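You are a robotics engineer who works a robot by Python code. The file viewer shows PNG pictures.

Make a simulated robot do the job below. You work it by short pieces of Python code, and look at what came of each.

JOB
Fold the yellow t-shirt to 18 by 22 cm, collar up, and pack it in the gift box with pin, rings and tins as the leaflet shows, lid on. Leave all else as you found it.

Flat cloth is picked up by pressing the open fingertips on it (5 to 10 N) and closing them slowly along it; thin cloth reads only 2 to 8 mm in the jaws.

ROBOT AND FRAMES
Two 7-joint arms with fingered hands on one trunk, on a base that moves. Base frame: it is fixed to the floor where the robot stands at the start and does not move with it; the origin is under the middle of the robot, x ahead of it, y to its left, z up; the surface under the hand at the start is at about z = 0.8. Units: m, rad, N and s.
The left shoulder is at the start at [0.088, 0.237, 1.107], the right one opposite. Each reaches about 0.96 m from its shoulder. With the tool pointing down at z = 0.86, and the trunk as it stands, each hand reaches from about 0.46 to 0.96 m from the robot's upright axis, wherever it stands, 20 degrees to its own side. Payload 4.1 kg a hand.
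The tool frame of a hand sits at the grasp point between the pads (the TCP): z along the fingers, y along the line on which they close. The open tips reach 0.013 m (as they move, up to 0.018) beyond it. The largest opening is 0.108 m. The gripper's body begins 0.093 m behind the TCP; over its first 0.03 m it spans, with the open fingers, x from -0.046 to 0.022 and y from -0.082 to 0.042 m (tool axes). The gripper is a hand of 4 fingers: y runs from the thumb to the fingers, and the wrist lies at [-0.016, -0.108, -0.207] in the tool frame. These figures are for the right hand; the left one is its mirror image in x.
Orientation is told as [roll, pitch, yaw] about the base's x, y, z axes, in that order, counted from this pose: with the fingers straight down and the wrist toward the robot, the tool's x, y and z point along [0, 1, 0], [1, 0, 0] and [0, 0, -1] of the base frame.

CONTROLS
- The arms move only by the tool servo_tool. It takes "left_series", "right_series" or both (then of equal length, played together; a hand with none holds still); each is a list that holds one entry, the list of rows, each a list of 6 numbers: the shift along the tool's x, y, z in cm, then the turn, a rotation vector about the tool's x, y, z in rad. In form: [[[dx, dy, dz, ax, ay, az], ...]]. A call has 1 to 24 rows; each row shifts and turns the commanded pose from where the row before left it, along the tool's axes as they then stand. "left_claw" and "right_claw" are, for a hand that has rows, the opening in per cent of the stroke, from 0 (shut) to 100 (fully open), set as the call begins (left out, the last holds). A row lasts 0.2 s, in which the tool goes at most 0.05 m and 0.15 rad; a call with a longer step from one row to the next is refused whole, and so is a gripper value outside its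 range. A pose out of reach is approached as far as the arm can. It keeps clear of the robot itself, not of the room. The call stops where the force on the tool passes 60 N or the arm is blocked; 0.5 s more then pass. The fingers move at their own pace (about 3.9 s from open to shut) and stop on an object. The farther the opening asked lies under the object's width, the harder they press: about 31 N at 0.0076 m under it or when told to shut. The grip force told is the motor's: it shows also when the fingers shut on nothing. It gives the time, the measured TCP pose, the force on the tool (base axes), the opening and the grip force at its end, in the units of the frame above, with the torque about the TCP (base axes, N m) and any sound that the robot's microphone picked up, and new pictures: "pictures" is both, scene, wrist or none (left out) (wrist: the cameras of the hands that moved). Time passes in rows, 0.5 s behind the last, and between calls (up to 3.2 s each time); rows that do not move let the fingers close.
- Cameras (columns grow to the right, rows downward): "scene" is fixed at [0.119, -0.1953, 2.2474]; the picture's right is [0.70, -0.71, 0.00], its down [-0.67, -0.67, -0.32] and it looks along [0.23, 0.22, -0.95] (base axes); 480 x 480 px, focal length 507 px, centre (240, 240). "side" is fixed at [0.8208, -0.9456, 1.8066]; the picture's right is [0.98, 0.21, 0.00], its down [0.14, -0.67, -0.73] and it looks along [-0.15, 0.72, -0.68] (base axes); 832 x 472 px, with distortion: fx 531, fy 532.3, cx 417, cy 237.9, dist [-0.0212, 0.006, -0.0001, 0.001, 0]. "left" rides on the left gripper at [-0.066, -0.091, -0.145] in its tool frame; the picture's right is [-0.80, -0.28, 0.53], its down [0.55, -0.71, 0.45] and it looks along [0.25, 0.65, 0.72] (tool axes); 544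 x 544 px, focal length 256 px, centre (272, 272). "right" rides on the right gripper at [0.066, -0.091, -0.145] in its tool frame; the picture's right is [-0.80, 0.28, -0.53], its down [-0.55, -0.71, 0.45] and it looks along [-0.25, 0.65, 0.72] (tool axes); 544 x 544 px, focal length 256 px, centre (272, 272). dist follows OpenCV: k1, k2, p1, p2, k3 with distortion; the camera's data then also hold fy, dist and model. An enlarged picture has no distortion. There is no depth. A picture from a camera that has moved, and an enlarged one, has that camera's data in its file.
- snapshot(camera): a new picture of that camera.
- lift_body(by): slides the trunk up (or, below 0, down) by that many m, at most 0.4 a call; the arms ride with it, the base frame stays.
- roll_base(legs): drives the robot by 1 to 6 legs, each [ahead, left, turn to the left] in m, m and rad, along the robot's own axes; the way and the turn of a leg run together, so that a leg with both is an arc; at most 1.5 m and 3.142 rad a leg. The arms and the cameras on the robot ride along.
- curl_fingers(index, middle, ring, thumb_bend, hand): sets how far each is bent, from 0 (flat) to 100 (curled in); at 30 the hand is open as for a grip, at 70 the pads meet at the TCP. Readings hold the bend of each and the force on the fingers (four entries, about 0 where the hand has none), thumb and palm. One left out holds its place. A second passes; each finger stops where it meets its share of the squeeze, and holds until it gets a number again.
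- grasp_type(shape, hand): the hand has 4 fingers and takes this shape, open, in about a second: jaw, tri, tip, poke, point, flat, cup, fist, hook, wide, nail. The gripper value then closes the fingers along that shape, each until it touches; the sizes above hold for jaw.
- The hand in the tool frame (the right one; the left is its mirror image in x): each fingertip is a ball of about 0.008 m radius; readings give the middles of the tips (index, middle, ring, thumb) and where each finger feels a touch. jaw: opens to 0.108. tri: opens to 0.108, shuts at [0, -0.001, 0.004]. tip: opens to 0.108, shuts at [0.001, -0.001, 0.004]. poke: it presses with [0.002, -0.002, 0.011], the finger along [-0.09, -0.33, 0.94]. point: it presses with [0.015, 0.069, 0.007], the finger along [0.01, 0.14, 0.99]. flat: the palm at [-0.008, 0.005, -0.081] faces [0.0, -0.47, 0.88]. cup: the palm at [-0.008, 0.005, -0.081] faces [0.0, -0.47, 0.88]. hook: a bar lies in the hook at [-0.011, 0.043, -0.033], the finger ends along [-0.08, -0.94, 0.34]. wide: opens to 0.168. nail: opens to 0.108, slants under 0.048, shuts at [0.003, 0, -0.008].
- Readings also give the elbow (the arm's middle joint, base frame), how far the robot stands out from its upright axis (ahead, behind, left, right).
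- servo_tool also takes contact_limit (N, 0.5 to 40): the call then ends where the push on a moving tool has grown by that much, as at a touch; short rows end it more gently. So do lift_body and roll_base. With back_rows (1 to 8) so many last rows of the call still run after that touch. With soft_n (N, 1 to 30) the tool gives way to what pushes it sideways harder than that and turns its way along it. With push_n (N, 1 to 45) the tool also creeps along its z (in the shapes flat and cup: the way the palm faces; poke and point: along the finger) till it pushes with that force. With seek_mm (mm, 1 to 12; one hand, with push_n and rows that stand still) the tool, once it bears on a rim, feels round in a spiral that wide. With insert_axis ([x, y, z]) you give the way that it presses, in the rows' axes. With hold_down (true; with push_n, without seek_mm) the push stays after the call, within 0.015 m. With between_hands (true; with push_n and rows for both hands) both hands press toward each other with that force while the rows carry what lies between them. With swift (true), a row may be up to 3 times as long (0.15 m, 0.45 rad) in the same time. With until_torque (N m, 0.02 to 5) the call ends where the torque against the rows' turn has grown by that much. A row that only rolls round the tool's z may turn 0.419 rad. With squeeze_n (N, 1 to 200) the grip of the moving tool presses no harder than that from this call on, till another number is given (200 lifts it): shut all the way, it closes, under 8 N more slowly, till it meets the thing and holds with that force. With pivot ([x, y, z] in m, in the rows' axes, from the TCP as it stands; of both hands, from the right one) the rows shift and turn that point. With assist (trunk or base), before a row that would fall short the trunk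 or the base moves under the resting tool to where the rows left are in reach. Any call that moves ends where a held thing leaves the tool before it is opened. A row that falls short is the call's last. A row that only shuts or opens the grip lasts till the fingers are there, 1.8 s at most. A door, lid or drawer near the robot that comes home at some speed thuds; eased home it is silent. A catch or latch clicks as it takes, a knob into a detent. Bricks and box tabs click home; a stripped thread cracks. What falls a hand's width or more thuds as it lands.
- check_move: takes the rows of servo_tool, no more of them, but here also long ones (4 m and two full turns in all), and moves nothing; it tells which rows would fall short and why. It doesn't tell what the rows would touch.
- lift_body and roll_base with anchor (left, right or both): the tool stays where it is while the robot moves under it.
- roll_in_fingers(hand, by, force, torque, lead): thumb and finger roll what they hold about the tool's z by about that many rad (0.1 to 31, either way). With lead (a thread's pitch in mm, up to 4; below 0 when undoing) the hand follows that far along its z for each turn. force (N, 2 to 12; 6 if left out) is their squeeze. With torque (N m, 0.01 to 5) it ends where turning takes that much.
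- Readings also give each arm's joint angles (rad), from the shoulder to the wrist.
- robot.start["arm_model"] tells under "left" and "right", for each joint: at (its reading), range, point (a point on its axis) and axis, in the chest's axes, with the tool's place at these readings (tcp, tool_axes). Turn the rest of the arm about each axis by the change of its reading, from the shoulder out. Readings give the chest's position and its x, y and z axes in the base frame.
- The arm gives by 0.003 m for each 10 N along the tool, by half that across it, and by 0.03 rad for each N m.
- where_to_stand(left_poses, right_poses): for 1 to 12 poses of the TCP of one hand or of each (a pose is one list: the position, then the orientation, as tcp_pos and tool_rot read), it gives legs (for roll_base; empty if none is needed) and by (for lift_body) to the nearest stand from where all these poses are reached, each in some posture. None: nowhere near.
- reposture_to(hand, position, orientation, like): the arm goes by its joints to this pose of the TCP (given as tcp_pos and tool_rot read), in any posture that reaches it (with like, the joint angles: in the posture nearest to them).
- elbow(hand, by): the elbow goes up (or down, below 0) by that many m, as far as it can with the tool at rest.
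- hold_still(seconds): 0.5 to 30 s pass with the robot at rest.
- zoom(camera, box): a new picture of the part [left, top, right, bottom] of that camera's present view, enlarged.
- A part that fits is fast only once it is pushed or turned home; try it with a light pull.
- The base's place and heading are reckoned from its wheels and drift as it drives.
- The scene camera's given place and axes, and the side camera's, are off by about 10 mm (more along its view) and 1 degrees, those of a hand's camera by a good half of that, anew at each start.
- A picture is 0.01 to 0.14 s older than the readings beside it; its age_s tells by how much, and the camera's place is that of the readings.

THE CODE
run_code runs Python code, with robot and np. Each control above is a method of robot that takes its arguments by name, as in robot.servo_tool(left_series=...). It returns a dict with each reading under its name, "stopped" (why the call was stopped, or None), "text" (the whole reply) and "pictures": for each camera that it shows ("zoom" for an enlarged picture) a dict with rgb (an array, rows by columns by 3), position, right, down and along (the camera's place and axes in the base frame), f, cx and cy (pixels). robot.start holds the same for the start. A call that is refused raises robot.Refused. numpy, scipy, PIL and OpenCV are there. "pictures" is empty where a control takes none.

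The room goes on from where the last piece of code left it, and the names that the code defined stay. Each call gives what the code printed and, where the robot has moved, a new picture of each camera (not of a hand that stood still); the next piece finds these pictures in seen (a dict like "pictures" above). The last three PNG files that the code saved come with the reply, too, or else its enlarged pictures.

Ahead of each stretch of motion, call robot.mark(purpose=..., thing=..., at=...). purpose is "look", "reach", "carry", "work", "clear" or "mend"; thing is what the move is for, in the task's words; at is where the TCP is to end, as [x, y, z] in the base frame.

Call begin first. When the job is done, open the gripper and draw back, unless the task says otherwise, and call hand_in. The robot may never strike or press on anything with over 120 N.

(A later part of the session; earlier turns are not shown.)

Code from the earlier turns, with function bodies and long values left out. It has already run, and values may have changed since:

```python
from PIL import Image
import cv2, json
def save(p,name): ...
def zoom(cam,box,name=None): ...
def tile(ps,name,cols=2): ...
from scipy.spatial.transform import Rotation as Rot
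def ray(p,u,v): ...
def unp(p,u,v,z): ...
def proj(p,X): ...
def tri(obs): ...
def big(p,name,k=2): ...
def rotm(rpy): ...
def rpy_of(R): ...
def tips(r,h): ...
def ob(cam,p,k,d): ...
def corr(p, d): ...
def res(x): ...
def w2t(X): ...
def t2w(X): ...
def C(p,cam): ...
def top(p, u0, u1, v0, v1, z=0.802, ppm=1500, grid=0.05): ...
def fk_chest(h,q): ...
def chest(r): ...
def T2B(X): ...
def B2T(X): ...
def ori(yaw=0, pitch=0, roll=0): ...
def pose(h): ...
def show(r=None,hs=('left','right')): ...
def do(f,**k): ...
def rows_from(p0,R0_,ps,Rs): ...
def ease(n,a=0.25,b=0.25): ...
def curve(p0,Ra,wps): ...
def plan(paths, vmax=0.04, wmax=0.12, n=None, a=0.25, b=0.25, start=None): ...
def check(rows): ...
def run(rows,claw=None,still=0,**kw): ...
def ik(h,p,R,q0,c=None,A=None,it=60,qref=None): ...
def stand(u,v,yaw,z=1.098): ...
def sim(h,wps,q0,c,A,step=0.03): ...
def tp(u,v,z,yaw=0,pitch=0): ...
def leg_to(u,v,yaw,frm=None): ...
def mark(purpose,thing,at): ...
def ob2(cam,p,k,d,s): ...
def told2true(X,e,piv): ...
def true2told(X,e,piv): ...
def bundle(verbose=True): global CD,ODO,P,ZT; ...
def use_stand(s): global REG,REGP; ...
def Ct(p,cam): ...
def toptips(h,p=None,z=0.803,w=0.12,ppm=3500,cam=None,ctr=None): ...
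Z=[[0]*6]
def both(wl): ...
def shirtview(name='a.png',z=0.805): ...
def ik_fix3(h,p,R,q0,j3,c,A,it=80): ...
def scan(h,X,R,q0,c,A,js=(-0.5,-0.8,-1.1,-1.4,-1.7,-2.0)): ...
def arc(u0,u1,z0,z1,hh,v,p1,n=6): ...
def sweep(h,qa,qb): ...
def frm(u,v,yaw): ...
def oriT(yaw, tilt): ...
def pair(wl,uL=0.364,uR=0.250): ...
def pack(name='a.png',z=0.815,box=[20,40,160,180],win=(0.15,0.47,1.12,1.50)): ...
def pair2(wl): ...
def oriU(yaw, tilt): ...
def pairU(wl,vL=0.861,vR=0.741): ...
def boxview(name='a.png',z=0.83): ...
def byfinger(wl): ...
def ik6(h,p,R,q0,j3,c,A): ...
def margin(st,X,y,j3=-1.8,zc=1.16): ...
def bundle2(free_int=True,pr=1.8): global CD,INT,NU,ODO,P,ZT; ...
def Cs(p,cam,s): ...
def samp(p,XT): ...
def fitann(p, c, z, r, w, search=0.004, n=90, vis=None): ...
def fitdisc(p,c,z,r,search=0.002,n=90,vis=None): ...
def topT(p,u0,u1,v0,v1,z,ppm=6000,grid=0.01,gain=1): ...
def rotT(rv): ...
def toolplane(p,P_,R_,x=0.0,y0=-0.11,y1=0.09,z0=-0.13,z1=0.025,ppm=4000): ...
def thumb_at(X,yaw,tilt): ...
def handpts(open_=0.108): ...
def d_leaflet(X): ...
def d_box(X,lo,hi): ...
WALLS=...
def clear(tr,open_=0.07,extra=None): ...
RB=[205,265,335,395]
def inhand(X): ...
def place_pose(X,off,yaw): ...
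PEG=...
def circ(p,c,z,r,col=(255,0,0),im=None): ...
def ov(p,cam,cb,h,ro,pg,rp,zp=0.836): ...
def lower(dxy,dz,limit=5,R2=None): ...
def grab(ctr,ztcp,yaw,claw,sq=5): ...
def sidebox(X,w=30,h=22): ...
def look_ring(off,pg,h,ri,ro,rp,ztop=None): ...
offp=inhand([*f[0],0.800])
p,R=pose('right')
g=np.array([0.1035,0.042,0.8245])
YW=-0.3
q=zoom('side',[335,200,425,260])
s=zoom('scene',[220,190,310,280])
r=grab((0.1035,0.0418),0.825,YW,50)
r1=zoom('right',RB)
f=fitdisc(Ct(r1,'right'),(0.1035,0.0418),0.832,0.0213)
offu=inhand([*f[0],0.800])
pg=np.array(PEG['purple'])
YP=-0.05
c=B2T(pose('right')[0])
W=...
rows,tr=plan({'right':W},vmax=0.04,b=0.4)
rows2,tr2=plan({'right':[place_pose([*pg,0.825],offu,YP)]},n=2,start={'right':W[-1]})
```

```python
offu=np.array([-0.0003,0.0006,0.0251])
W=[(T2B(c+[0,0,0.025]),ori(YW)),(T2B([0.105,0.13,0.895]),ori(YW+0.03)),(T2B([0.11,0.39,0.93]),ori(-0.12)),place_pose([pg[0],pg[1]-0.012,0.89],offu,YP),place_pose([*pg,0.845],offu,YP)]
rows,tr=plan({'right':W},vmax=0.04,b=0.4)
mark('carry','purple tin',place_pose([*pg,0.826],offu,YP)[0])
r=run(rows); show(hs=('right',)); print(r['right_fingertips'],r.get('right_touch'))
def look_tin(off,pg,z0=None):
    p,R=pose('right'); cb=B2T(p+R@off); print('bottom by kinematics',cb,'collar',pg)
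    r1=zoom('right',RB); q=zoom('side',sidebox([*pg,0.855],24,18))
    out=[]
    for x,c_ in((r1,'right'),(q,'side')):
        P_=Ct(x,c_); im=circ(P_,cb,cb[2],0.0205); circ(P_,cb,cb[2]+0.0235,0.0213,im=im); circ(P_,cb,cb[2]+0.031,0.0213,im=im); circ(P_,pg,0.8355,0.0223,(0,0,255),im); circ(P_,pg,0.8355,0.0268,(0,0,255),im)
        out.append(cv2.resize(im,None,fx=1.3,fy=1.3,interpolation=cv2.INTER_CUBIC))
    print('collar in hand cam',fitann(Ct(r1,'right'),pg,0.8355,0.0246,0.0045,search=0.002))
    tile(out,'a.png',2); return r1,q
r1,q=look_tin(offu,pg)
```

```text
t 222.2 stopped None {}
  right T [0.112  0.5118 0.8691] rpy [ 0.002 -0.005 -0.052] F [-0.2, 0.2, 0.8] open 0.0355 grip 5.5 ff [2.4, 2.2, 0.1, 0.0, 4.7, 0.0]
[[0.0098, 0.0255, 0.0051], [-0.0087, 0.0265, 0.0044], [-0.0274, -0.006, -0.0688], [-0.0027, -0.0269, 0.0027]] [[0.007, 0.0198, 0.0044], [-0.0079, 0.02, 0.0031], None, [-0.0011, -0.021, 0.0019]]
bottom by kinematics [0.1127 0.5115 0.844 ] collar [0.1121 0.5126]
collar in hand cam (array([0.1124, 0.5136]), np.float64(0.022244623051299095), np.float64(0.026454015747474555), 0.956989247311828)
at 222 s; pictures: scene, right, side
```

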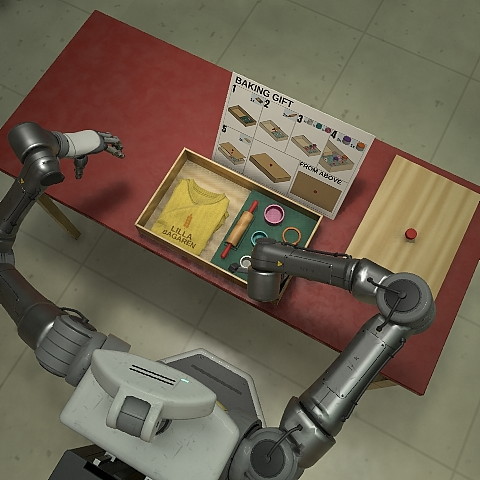

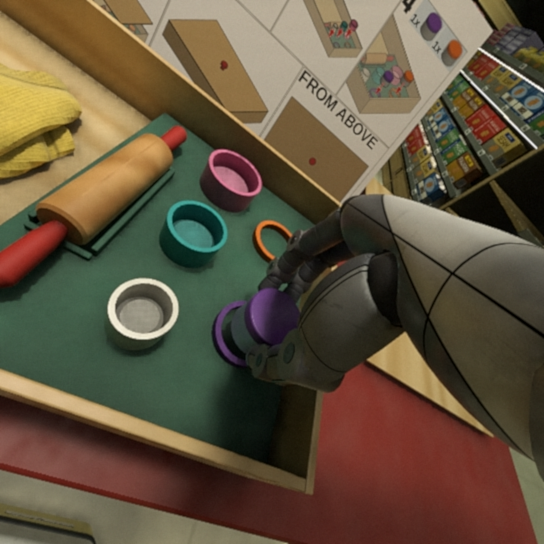

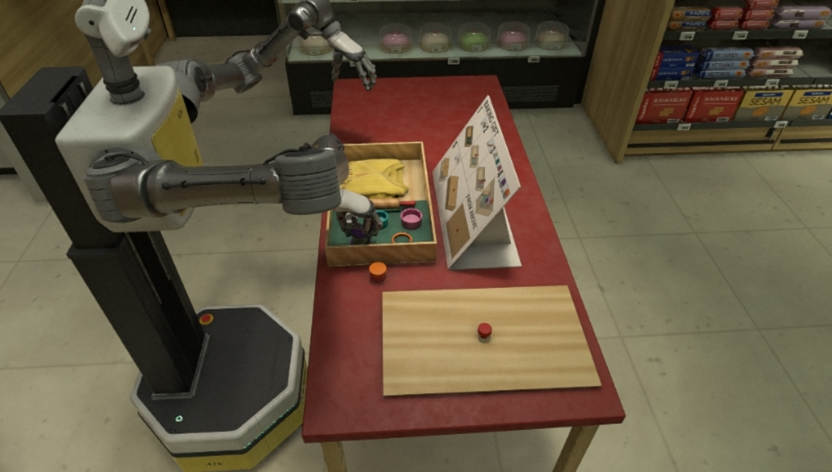

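```python
save(np.array(Image.open('a.png')),'t1.png')
```

```text
at 222 s; pictures: none, as the robot has not moved
```

View t1.png

```text
The path t1.png is not an absolute path, it should start with `/`. Maybe you meant /t1.png?
```

```python
import os; print(os.getcwd(), [f for f in os.listdir('.') if len(f)<9], np.array(Image.open('a.png')).shape)
im=np.array(Image.open('a.png')); save(cv2.resize(im,None,fx=0.75,fy=0.75,interpolation=cv2.INTER_AREA),'b.png')
```

```text
/workdir/runs/start0 ['now.json', '.link', '.new', 'a.png', '.mark', 'c.png', '.shown', 'pics', 't1.png', 'b.png'] (707, 2164, 3)
at 222 s; pictures: b.png
```

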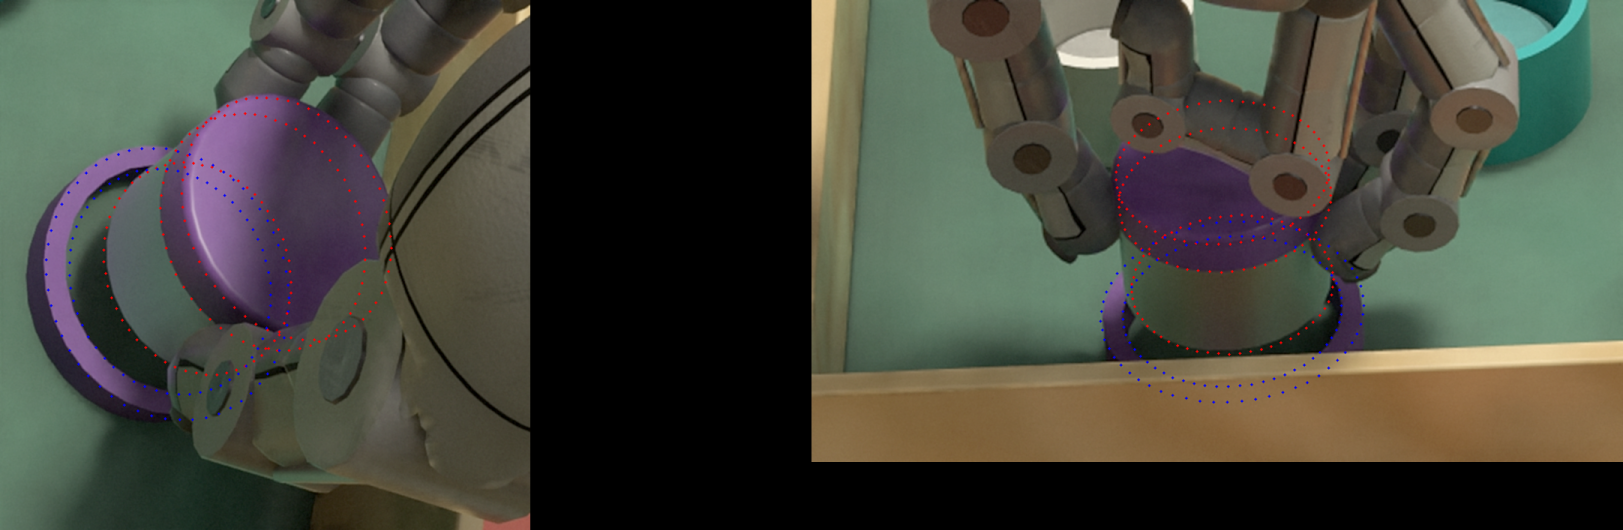

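```python
def look_tin(off,pg):
    p,R=pose('right'); cb=B2T(p+R@off); print('bottom by kinematics',cb,'collar',pg)
    r1=zoom('right',RB); q=zoom('side',sidebox([*pg,0.855],24,18))
    out=[]
    for x,c_ in((r1,'right'),(q,'side')):
        P_=Ct(x,c_); im=circ(P_,cb,cb[2],0.0205); circ(P_,cb,cb[2]+0.0235,0.0213,im=im); circ(P_,cb,cb[2]+0.031,0.0213,im=im); circ(P_,pg,0.8355,0.0223,(0,0,255),im); circ(P_,pg,0.8355,0.0265,(0,0,255),im)
        out.append(im)
    print('collar in hand cam',fitann(Ct(r1,'right'),pg,0.8355,0.0244,0.0042,search=0.002))
    tile(out,'a.png',2); return r1,q
r=lower([-0.0003,0.0016],0.0198)
r1,q=look_tin(offu,pg)
```

```text
t 223.7 stopped None {}
  right T [0.1121 0.5137 0.8506] rpy [ 0.002 -0.007 -0.052] F [0.4, 0.6, 4.4] open 0.0355 grip 4.8 ff [3.0, 2.4, 0.0, 0.0, 4.5, 0.0]
[[0.0098, 0.0255, 0.0051], [-0.0087, 0.0265, 0.0044], [-0.0274, -0.006, -0.0688], [-0.0027, -0.0269, 0.0027]] [[0.0069, 0.0207, 0.0038], [-0.0076, 0.0199, 0.0045], None, [-0.0005, -0.0215, 0.0018]]
bottom by kinematics [0.1129 0.5134 0.8255] collar [0.1121 0.5126]
collar in hand cam (array([0.1125, 0.5128]), np.float64(0.02274944099547349), np.float64(0.026881391815084008), 0.8505747126436781)
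at 224 s; pictures: scene, right, side, a.png
```

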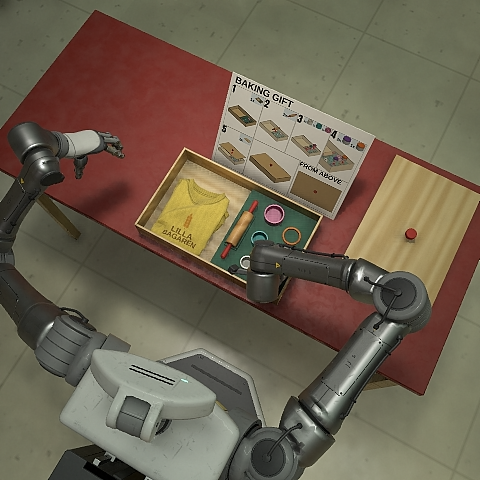

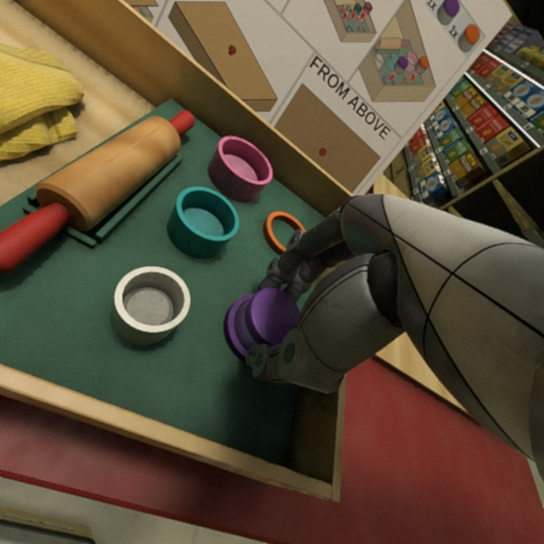

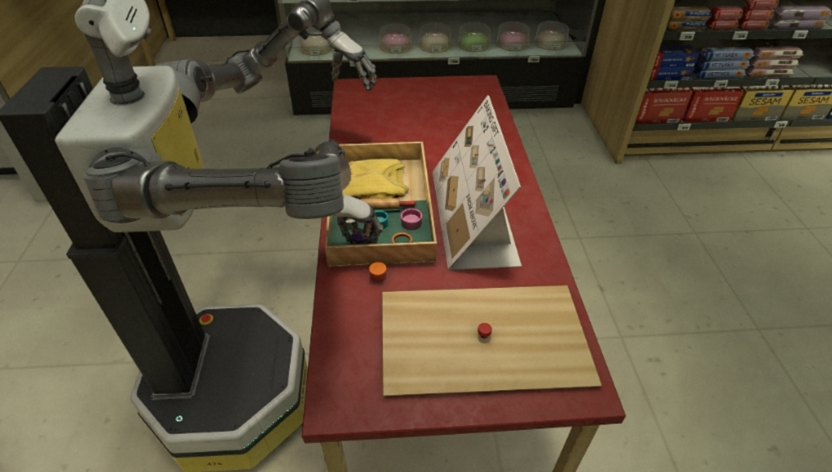

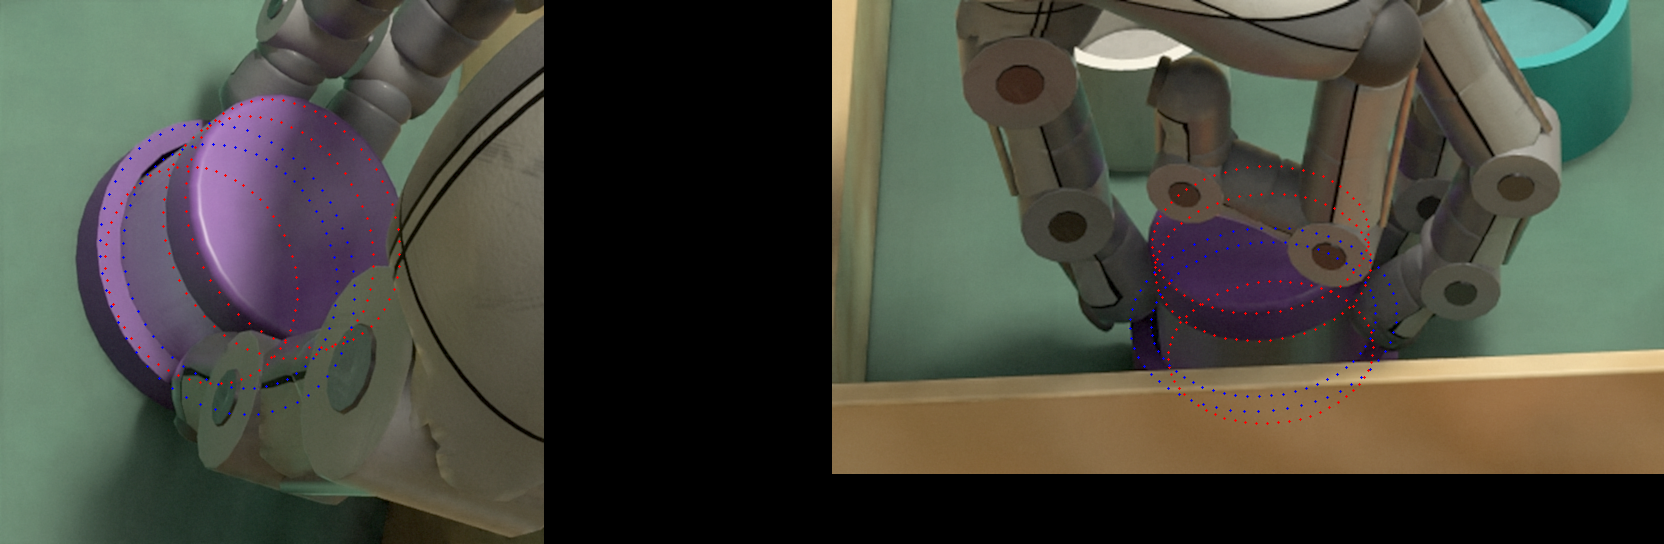

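```python
p,R=pose('right'); c=B2T(p)
mark('clear','purple tin',T2B(c+[0,0,0.05]))
r=run({'right':Z},claw=48)
g=np.array([0.1568,0.4152,0.825]); YW=-0.05
W=[(T2B(c+[0,0,0.028]),R),(T2B(c+[0.008,-0.018,0.052]),ori(YW)),(T2B([0.137,0.46,0.908]),ori(YW)),(T2B([0.154,0.422,0.892]),ori(YW)),(T2B(g+[0,0,0.03]),ori(YW))]
rows,tr=plan({'right':W},vmax=0.026,b=0.35); check(rows); clear(tr['right'],0.062)
mark('reach','orange tin',T2B(g))
r=run(rows,claw=57); show(hs=('right',)); print(r['right_fingertips'],r['right_joint angles'])
r1=zoom('right',[170,280,330,440]); q=zoom('side',[335,220,425,290])
print(fitdisc(Ct(r1,'right'),(0.1568,0.4147),0.832,0.0213))
tile([ov(r1,'right',np.array([0.1568,0.4147,0.8]),0.031,0.0213,pg,0.02),q],'a.png',2)
```

```text
['every row is in reach', 'right fingertips at the last pose, as now bent (base frame): [[0.55, -0.09, 0.85], [0.552, -0.108, 0.851], [0.515, -0.133, 0.916], [0.485, -0.114, 0.852]]']
leaflet [0.174 0.184 0.189 0.183 0.172 0.157 0.147 0.138 0.133]
walls   [0.015 0.027 0.025 0.023 0.023 0.023 0.023 0.025 0.024]
t 227.3 stopped None {}
  right T [0.1567 0.4143 0.8547] rpy [-0.005  0.    -0.054] F [0.8, 0.3, 2.0] open 0.0602 grip 0.1 ff [0.0, 0.0, 0.0, 0.0, 0.0, 0.0]
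[[0.0088, 0.0383, 0.0049], [-0.0094, 0.0387, 0.0043], [-0.0273, -0.0071, -0.06], [-0.0037, -0.0392, 0.0033]] [1.646, 0.909, -1.798, 2.033, -2.276, 1.122, -1.349]
(array([0.1575, 0.4147]), np.float64(0.021084639893878505), 0.7555555555555555)
at 227 s; pictures: scene, right, side, a.png
```

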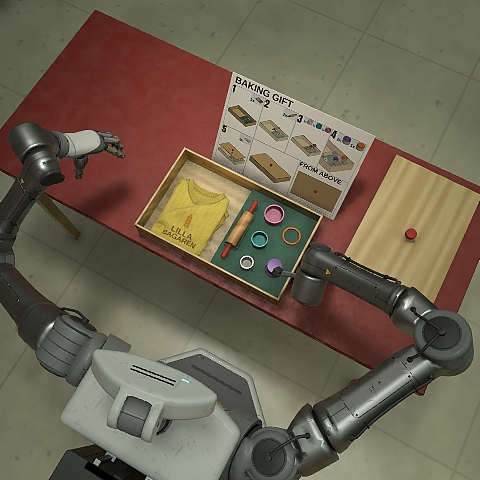

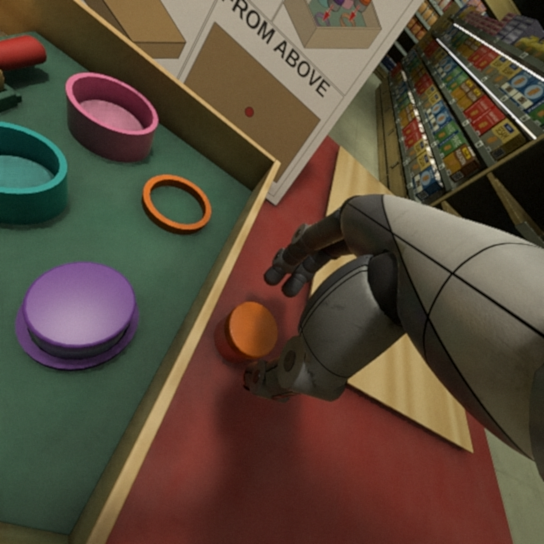

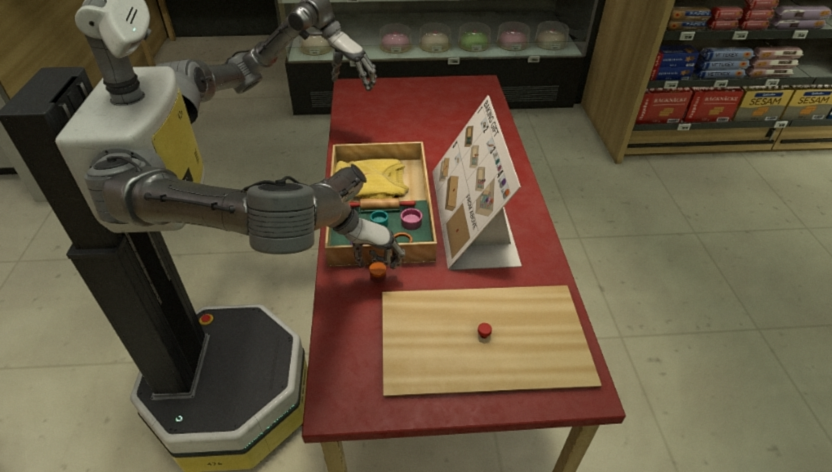

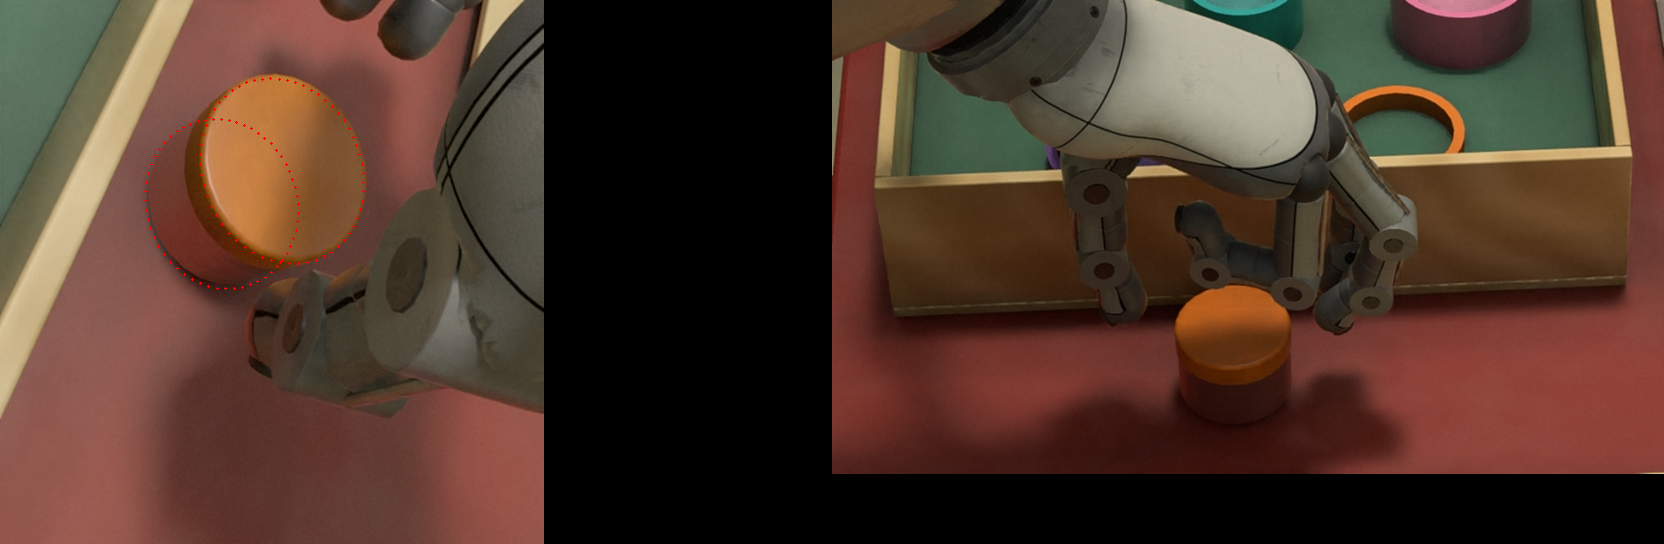

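```python
r=grab((0.157,0.4147),0.825,YW,50)
ff=r['right_finger forces']
if min(ff[0],ff[1],ff[4])>1 and 0.033<r['right_opening']<0.041:
    offo=np.array([-0.0003,0.0004,B2T(pose('right')[0])[2]-0.8])
    pg=np.array(PEG['orange']); YP=-0.05
    c=B2T(pose('right')[0])
    W=[(T2B(c+[0,-0.001,0.035]),ori(YW)),(T2B([0.162,0.420,0.905]),ori(YW)),(T2B([0.19,0.465,0.922]),ori(YW)),place_pose([pg[0]-0.005,pg[1]-0.005,0.882],offo,YP),place_pose([*pg,0.845],offo,YP)]
    rows,tr=plan({'right':W},vmax=0.026,b=0.4); check(rows); clear(tr['right'],0.042,extra=[[0.021*np.cos(a),0.021*np.sin(a),0.024,0.002] for a in np.arange(12)*np.pi/6])
    mark('carry','orange tin',place_pose([*pg,0.826],offo,YP)[0])
    r=run(rows); show(hs=('right',)); print(r['right_fingertips'],r.get('right_touch'))
    r1,q=look_tin(offo,pg)
```

```text
t 230.2 stopped None {}
  right T [0.1569 0.4161 0.8255] rpy [-0.002 -0.005 -0.045] F [-0.2, -0.4, 2.7] open 0.0374 grip 3.6 ff [0.8, 2.0, 0.1, 0.0, 3.0, 0.1]
[[0.0103, 0.025, 0.0041], [-0.008, 0.0252, 0.005], [-0.0269, -0.0071, -0.0647], [-0.0018, -0.0293, 0.0025]] [[0.0066, 0.0192, 0.0031], [-0.0086, 0.0189, 0.003], None, [-0.0012, -0.0225, 0.0001]]
at 230 s; pictures: scene, right, side
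```

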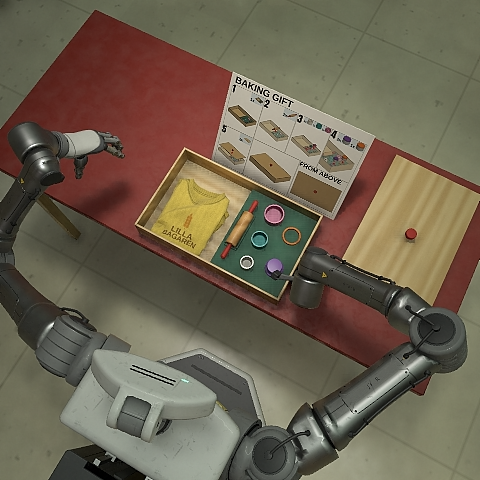

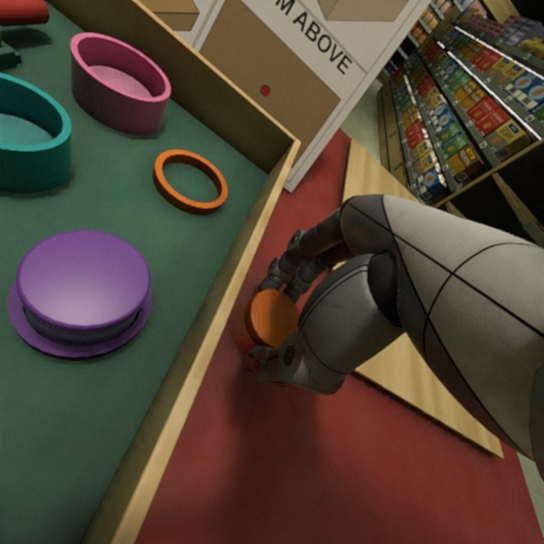

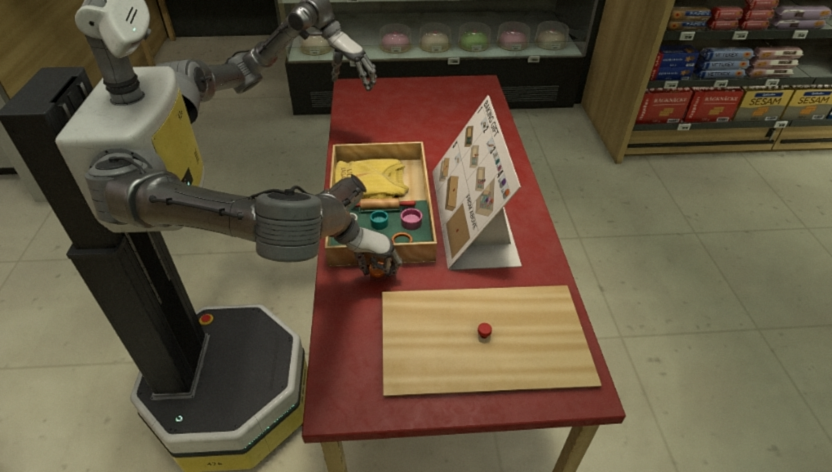

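```python
offo=np.array([-0.0008,-0.0008,B2T(pose('right')[0])[2]-0.8])
pg=np.array(PEG['orange']); YP=-0.05
c=B2T(pose('right')[0])
W=[(T2B(c+[0,-0.001,0.035]),ori(YW)),(T2B([0.162,0.420,0.905]),ori(YW)),(T2B([0.19,0.465,0.922]),ori(YW)),place_pose([pg[0]-0.005,pg[1]-0.005,0.882],offo,YP),place_pose([*pg,0.845],offo,YP)]
rows,tr=plan({'right':W},vmax=0.026,b=0.4); check(rows); clear(tr['right'],0.042,extra=[[0.021*np.cos(a),0.021*np.sin(a),0.024,0.002] for a in np.arange(12)*np.pi/6])
mark('carry','orange tin',place_pose([*pg,0.826],offo,YP)[0])
r=run(rows); show(hs=('right',)); print(r['right_fingertips'],r.get('right_touch'))
r1,q=look_tin(offo,pg)
```

```text
['every row is in reach', 'right fingertips at the last pose, as now bent (base frame): [[0.583, 0.021, 0.866], [0.586, 0.002, 0.865], [0.558, -0.022, 0.935], [0.533, -0.001, 0.867]]']
leaflet [0.128 0.137 0.15  0.159 0.154 0.142 0.124 0.111 0.101 0.093 0.088]
walls   [0.019 0.02  0.019 0.018 0.021 0.026 0.022 0.024 0.024 0.025 0.023]
t 232.9 stopped None {}
  right T [0.2239 0.5132 0.8708] rpy [ 0.005  0.    -0.054] F [0.1, 0.5, 1.2] open 0.0365 grip 4.8 ff [1.1, 3.2, 0.0, 0.1, 4.5, 0.0]
[[0.0083, 0.0251, 0.0035], [-0.0101, 0.0239, 0.0047], [-0.0274, -0.0049, -0.0693], [-0.0014, -0.0281, 0.0038]] [[0.0062, 0.0195, 0.0031], [-0.009, 0.0188, 0.0025], None, [-0.0015, -0.0225, 0.002]]
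bottom by kinematics [0.2231 0.5126 0.8453] collar [0.2222 0.5127]
collar in hand cam (array([0.2225, 0.5133]), np.float64(0.022264146078392166), np.float64(0.026534669154808985), 0.9878048780487805)
at 233 s; pictures: scene, right, side, a.png
```

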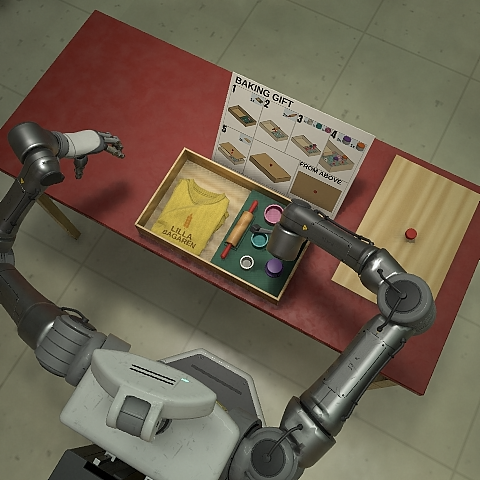

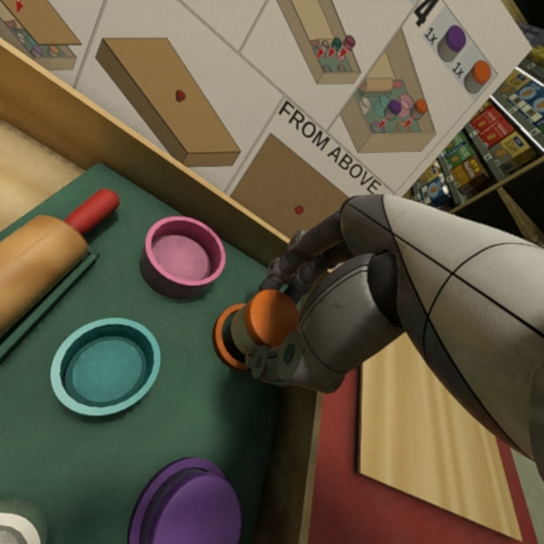

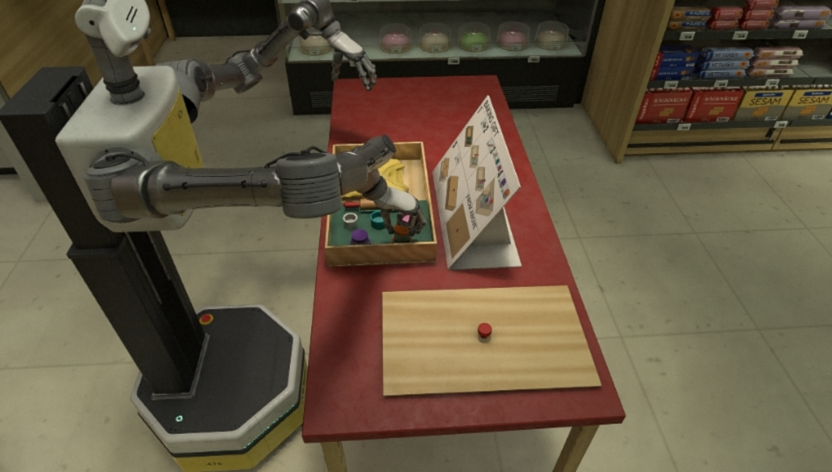

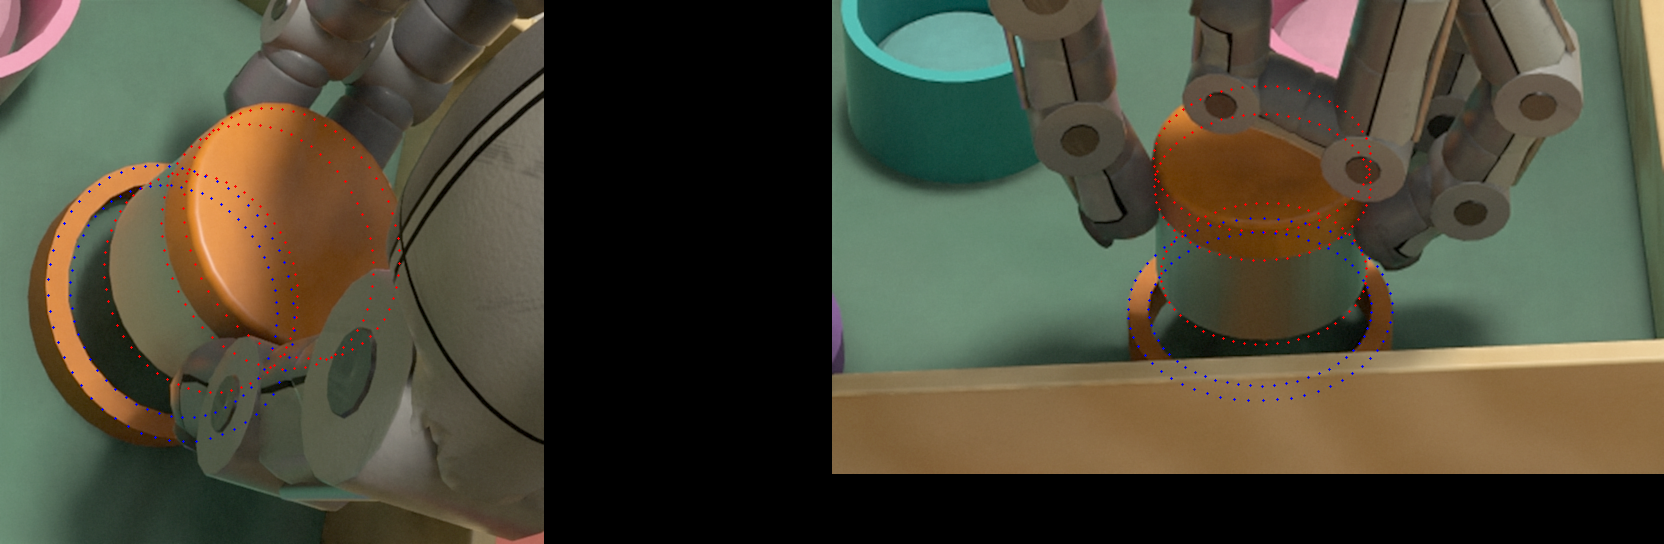

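```python
r=lower([-0.0005,0.0006],0.0215)
r1,q=look_tin(offo,pg)
```

```text
t 234.6 stopped None {}
  right T [0.223  0.5138 0.85  ] rpy [ 0.005 -0.002 -0.054] F [0.8, 0.7, 5.9] open 0.0362 grip 4.7 ff [1.4, 3.4, 0.0, 0.0, 4.1, 0.0]
[[0.0085, 0.0241, 0.0044], [-0.0088, 0.0236, 0.0043], [-0.0274, -0.0049, -0.0693], [-0.0014, -0.0281, 0.0038]] [[0.0078, 0.0189, 0.0042], [-0.0081, 0.0188, 0.0046], None, [-0.0013, -0.0221, 0.003]]
bottom by kinematics [0.2222 0.5131 0.8245] collar [0.2222 0.5127]
collar in hand cam (array([0.2225, 0.5133]), np.float64(0.022465079734048956), np.float64(0.026636621472711453), 0.8831168831168831)
at 235 s; pictures: scene, right, side, a.png
```

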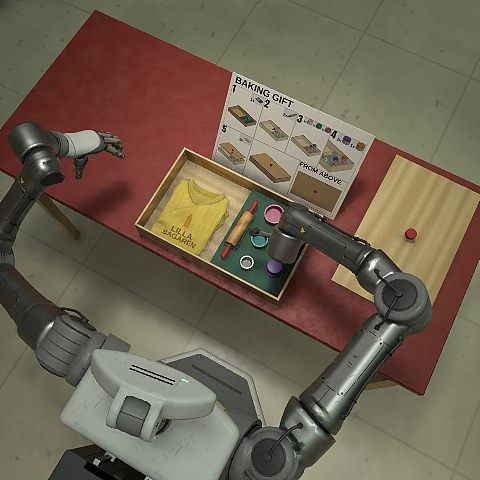

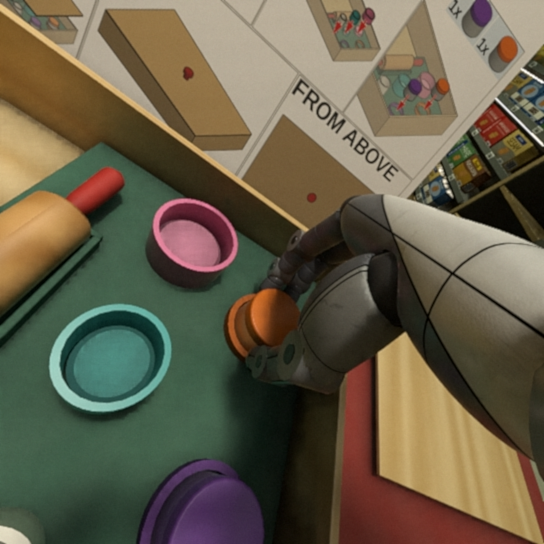

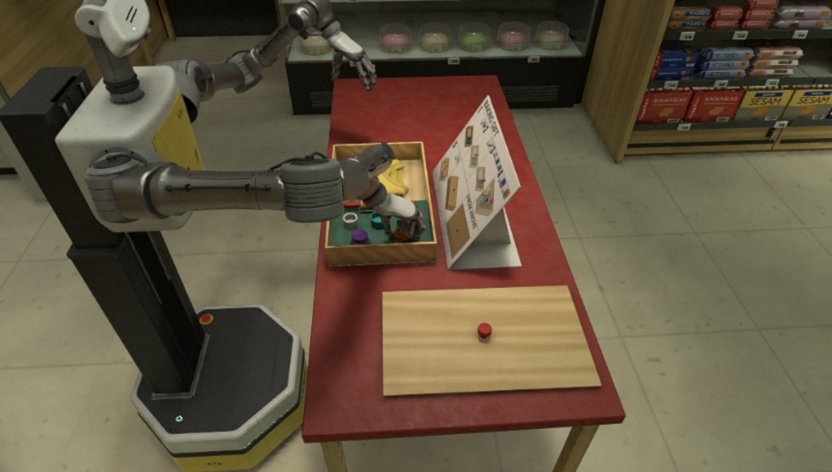

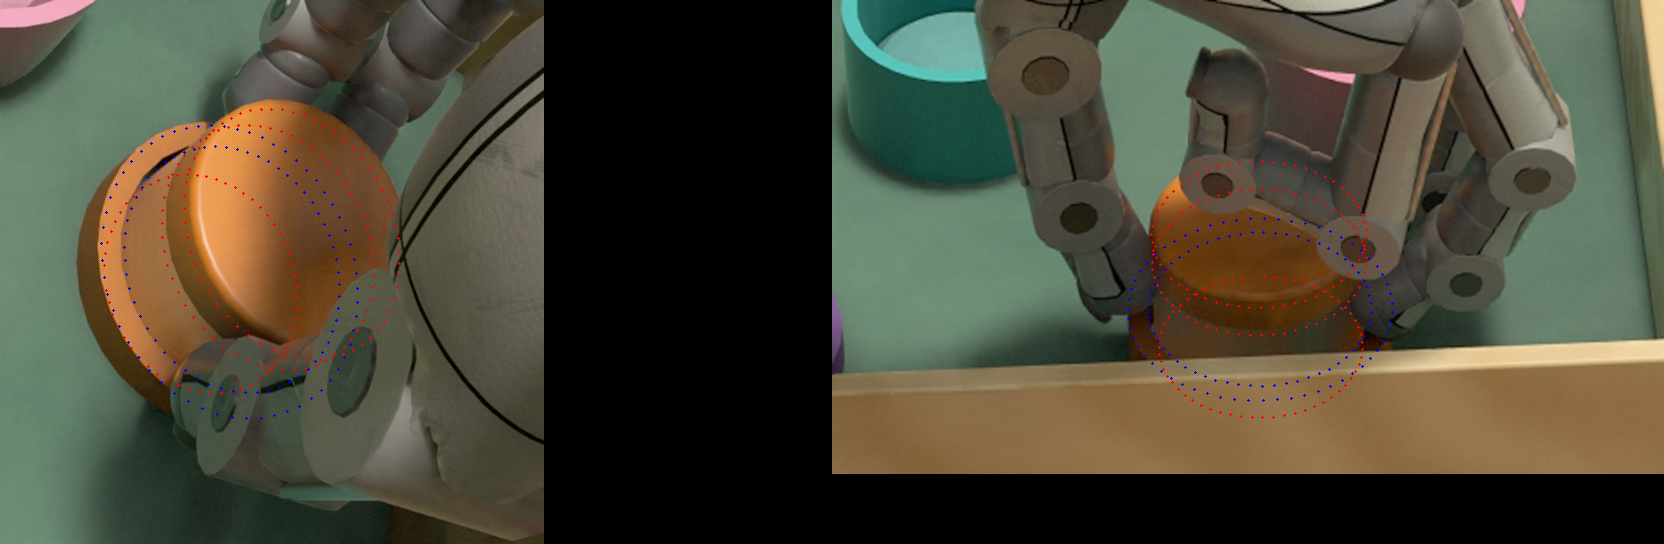

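```python
k1=zoom('side',[470,318,500,344]); k2=zoom('side',[372,375,412,400]); k3=zoom('right',[0,0,260,180]); k4=zoom('side',[570,368,610,396])
P_=Ct(k1,'side'); im=circ(P_,(0.3946,0.2112),0.8353,0.014); circ(P_,(0.3946,0.2112),0.825,0.014,(0,255,0),im); circ(P_,(0.3946,0.2112),0.8107,0.008,(0,0,255),im)
tile([im,k2,k3,k4],'a.png',2)
```

```text
at 235 s; pictures: a.png
```

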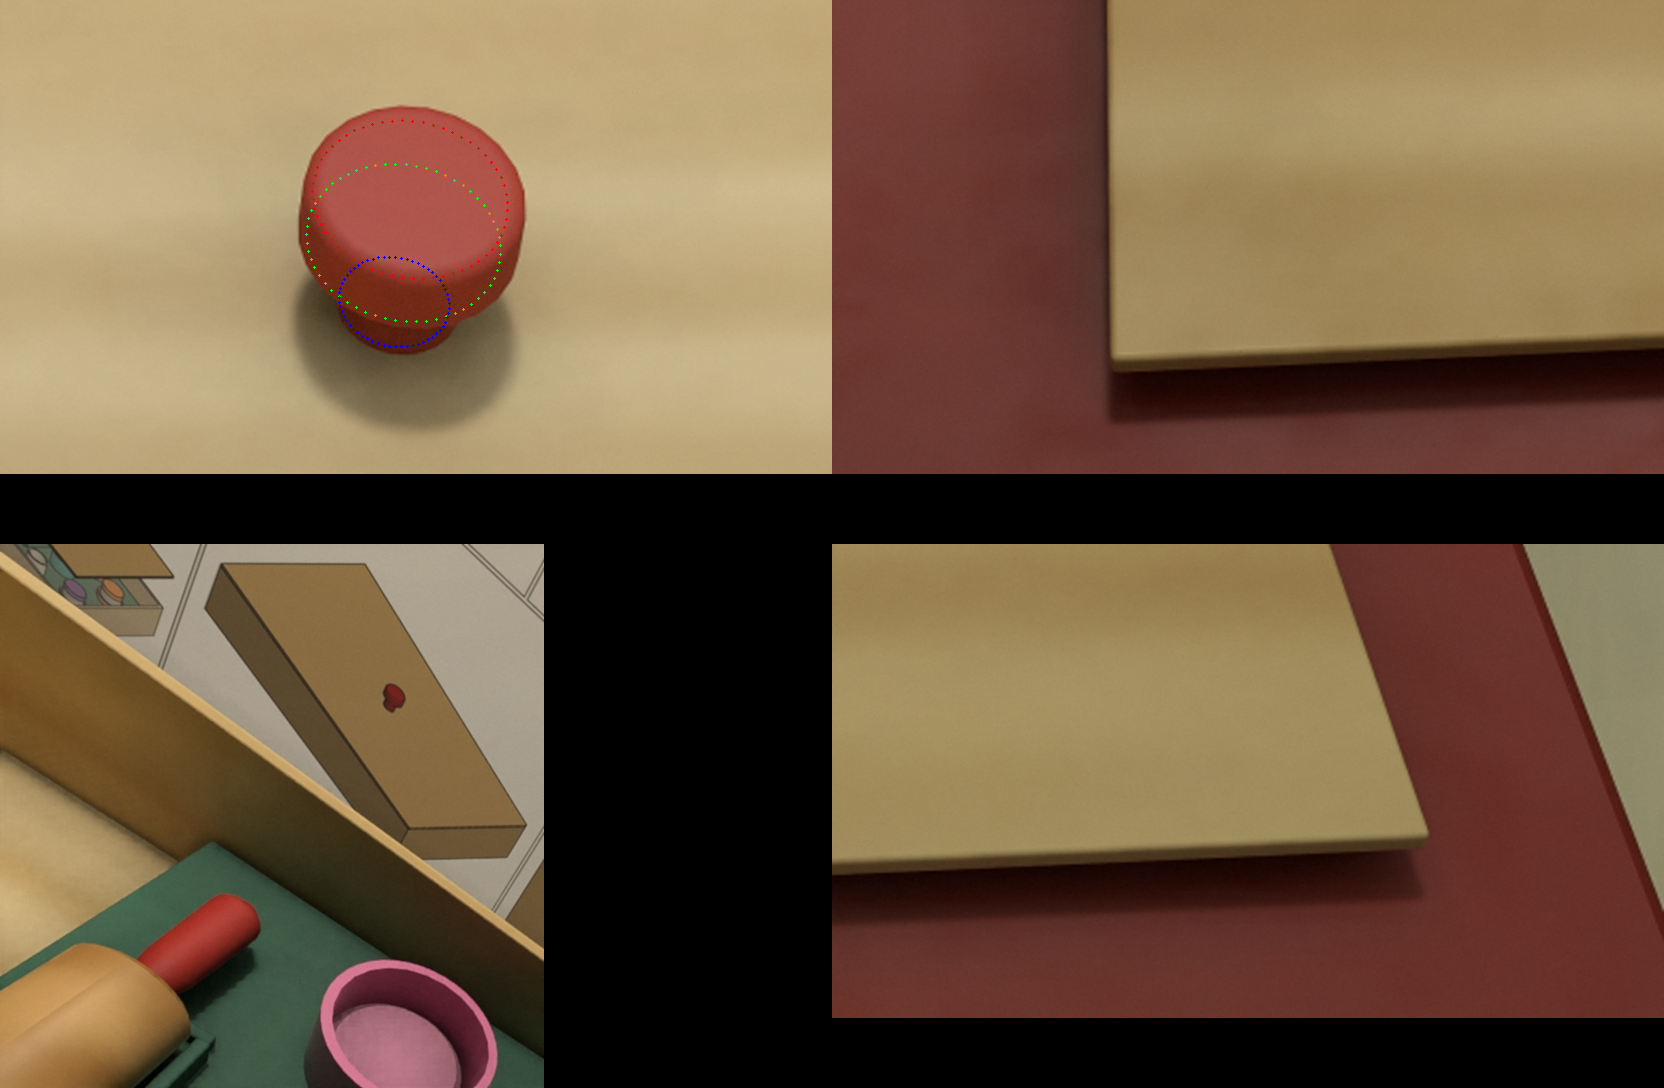

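```python
KN=np.array([0.3948,0.2112]); LID0=-0.0155
def lidpts(n=40):
    a,b=0.231,0.141; t=np.linspace(-1,1,n)
    return np.vstack([np.stack([t*a,np.full(n,s*b)],1) for s in(-1,1)]+[np.stack([np.full(n,s*a),t*b],1) for s in(-1,1)])
def lidway(y0,zg=0.826):
    d=-np.pi/2-LID0
    K=[(KN[0],KN[1],zg+0.03,0),(0.382,0.205,zg+0.085,-0.03),(0.30,0.235,zg+0.104,-0.36*1),(0.205,0.36,zg+0.104,-0.73),(0.168,0.53,zg+0.104,-0.96),(0.1672,0.665,zg+0.098,-1),(0.1672,0.689,zg+0.080,-1)]
    return [(T2B(k[:3]),ori(y0-k[3]*d)) for k in K]
def lidclear(tr,y0,zg=0.826):
    out=[]
    for p,R in zip(*tr):
        c=B2T(p); yv=(R@ori(y0).T); th=np.arctan2(yv[1,0],yv[0,0])+LID0
        E=lidpts()@Rot.from_euler('z',th).as_matrix()[:2,:2].T+c[:2]
        X=np.c_[E,np.full(len(E),c[2]-zg+0.8)]
        out.append((d_leaflet(X).min(),min(d_box(X,*w).min() for w in WALLS),E[:,0].min()))
    out=np.array(out); print('leaflet',out[:,0].round(3)); print('walls',out[:,1].round(3)); print('min u',out[:,2].min())
for y0 in(0.15,0.35,0.55,0.75):
    W=[(T2B([0.223,0.51,0.91]),ori(-0.05)),(T2B([0.31,0.33,0.92]),ori(y0*0.6)),(T2B([*KN,0.87]),ori(y0)),(T2B([*KN,0.826]),ori(y0))]+lidway(y0)+[(T2B([0.1672,0.689,0.885]),lidway(y0)[-1][1])]
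    p,R=pose('right'); rr=rows_from(p,R,np.array([w[0] for w in W]),np.array([w[1] for w in W]))
    print(y0,robot.check_move(right_series=[rr])['text'].split('\n')[0])
rows,tr=plan({'right':lidway(0.35)},vmax=0.03,wmax=0.08,start={'right':(T2B([*KN,0.826]),ori(0.35))}); print(len(rows['right'])); lidclear(tr['right'],0.35)
```

```text
0.15 right hand would fall short: row 4 (row 4: joint 7 at its end (1 is at the shoulder); short by 0.032 m and 0.0 rad; another posture of the arm reaches the last pose; with assist the robot looks for a place from which the rows are in reach)
0.35 right hand would fall short: row 3, 4, 5, 6 (row 3: joint 7 at its end (1 is at the shoulder); short by 0.06 m and 0.07 rad; another posture of the arm reaches the last pose; with assist the robot looks for a place from which the rows are in reach)
0.55 right hand would fall short: row 3, 4, 5, 6, 7 (row 3: joint 7 at its end (1 is at the shoulder); short by 0.108 m and 0.157 rad; another posture of the arm reaches the last pose; with assist the robot looks for a place from which the rows are in reach)
0.75 right hand would fall short: row 3, 4, 5, 6, 7 (row 3: joint 7 at its end (1 is at the shoulder); short by 0.143 m and 0.279 rad; another posture of the arm reaches the last pose; with assist the robot looks for a place from which the rows are in reach)
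32
leaflet [0.075 0.075 0.075 0.077 0.08  0.081 0.079 0.076 0.073 0.071 0.07  0.069
 0.067 0.063 0.059 0.055 0.053 0.052 0.053 0.054 0.056 0.059 0.064 0.069
 0.07  0.07  0.071 0.071 0.072 0.069 0.065 0.063]
walls [0.102 0.102 0.102 0.101 0.1   0.095 0.079 0.061 0.045 0.035 0.034 0.034
 0.034 0.034 0.034 0.034 0.034 0.034 0.034 0.034 0.034 0.034 0.034 0.034
 0.033 0.033 0.031 0.03  0.028 0.023 0.015 0.01 ]
min u -0.018609070552235124
at 235 s; pictures: scene, side
```

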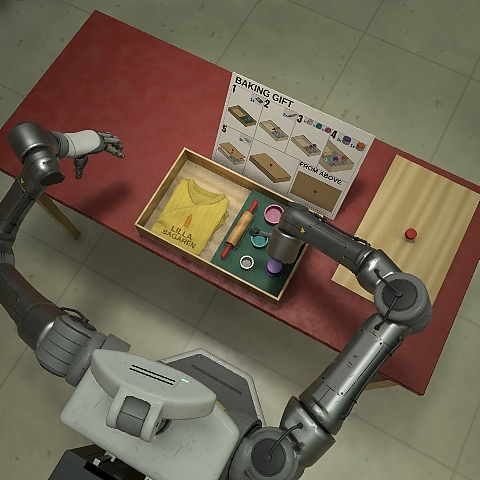

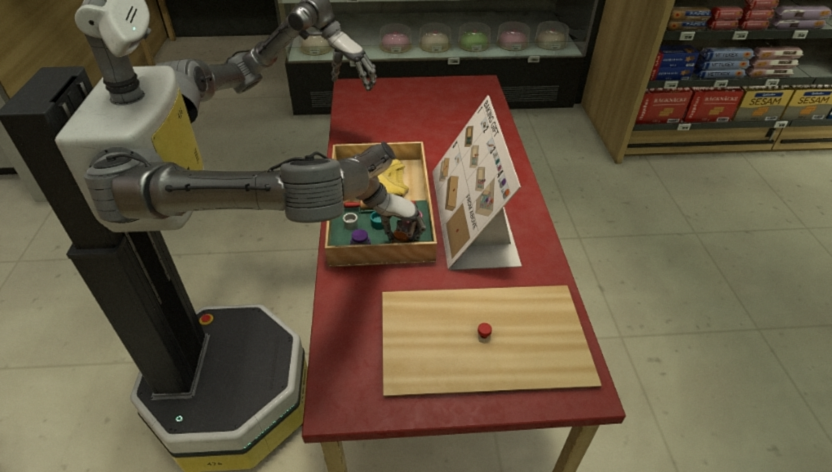

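```python
def lidway2(y0,zg=0.826):
    d=np.pi/2-LID0
    K=[(KN[0],KN[1],zg+0.03,0),(0.37,0.195,zg+0.085,0.01),(0.26,0.17,zg+0.104,0.22),(0.17,0.24,zg+0.104,0.62),(0.15,0.42,zg+0.104,0.93),(0.165,0.655,zg+0.098,1),(0.1672,0.689,zg+0.080,1)]
    return [(T2B(k[:3]),ori(y0+k[3]*d)) for k in K]
def testway(y0,fn):
    W=[(T2B([0.223,0.51,0.91]),ori(-0.05)),(T2B([0.31,0.33,0.92]),ori(y0*0.6)),(T2B([*KN,0.87]),ori(y0)),(T2B([*KN,0.826]),ori(y0))]+fn(y0)+[(T2B([0.1672,0.689,0.885]),fn(y0)[-1][1])]
    p,R=pose('right'); rr=rows_from(p,R,np.array([w[0] for w in W]),np.array([w[1] for w in W]))
    print(y0,robot.check_move(right_series=[rr])['text'].split('\n')[0])
for y0 in(0.08,0.0,-0.1,-0.2): testway(y0,lidway)
for y0 in(-0.7,-0.9,-1.1,-1.3): testway(y0,lidway2)
```

```text
0.08 every row is in reach
0.0 every row is in reach
-0.1 every row is in reach
-0.2 right hand would fall short: row 12 (row 12: the arm would meet the robot's body; short by 0.011 m and 0.0 rad; another posture of the arm reaches the last pose; with assist the robot looks for a place from which the rows are in reach)
-0.7 every row is in reach
-0.9 every row is in reach
-1.1 every row is in reach
-1.3 every row is in reach
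at 235 s; pictures: scene, side
```

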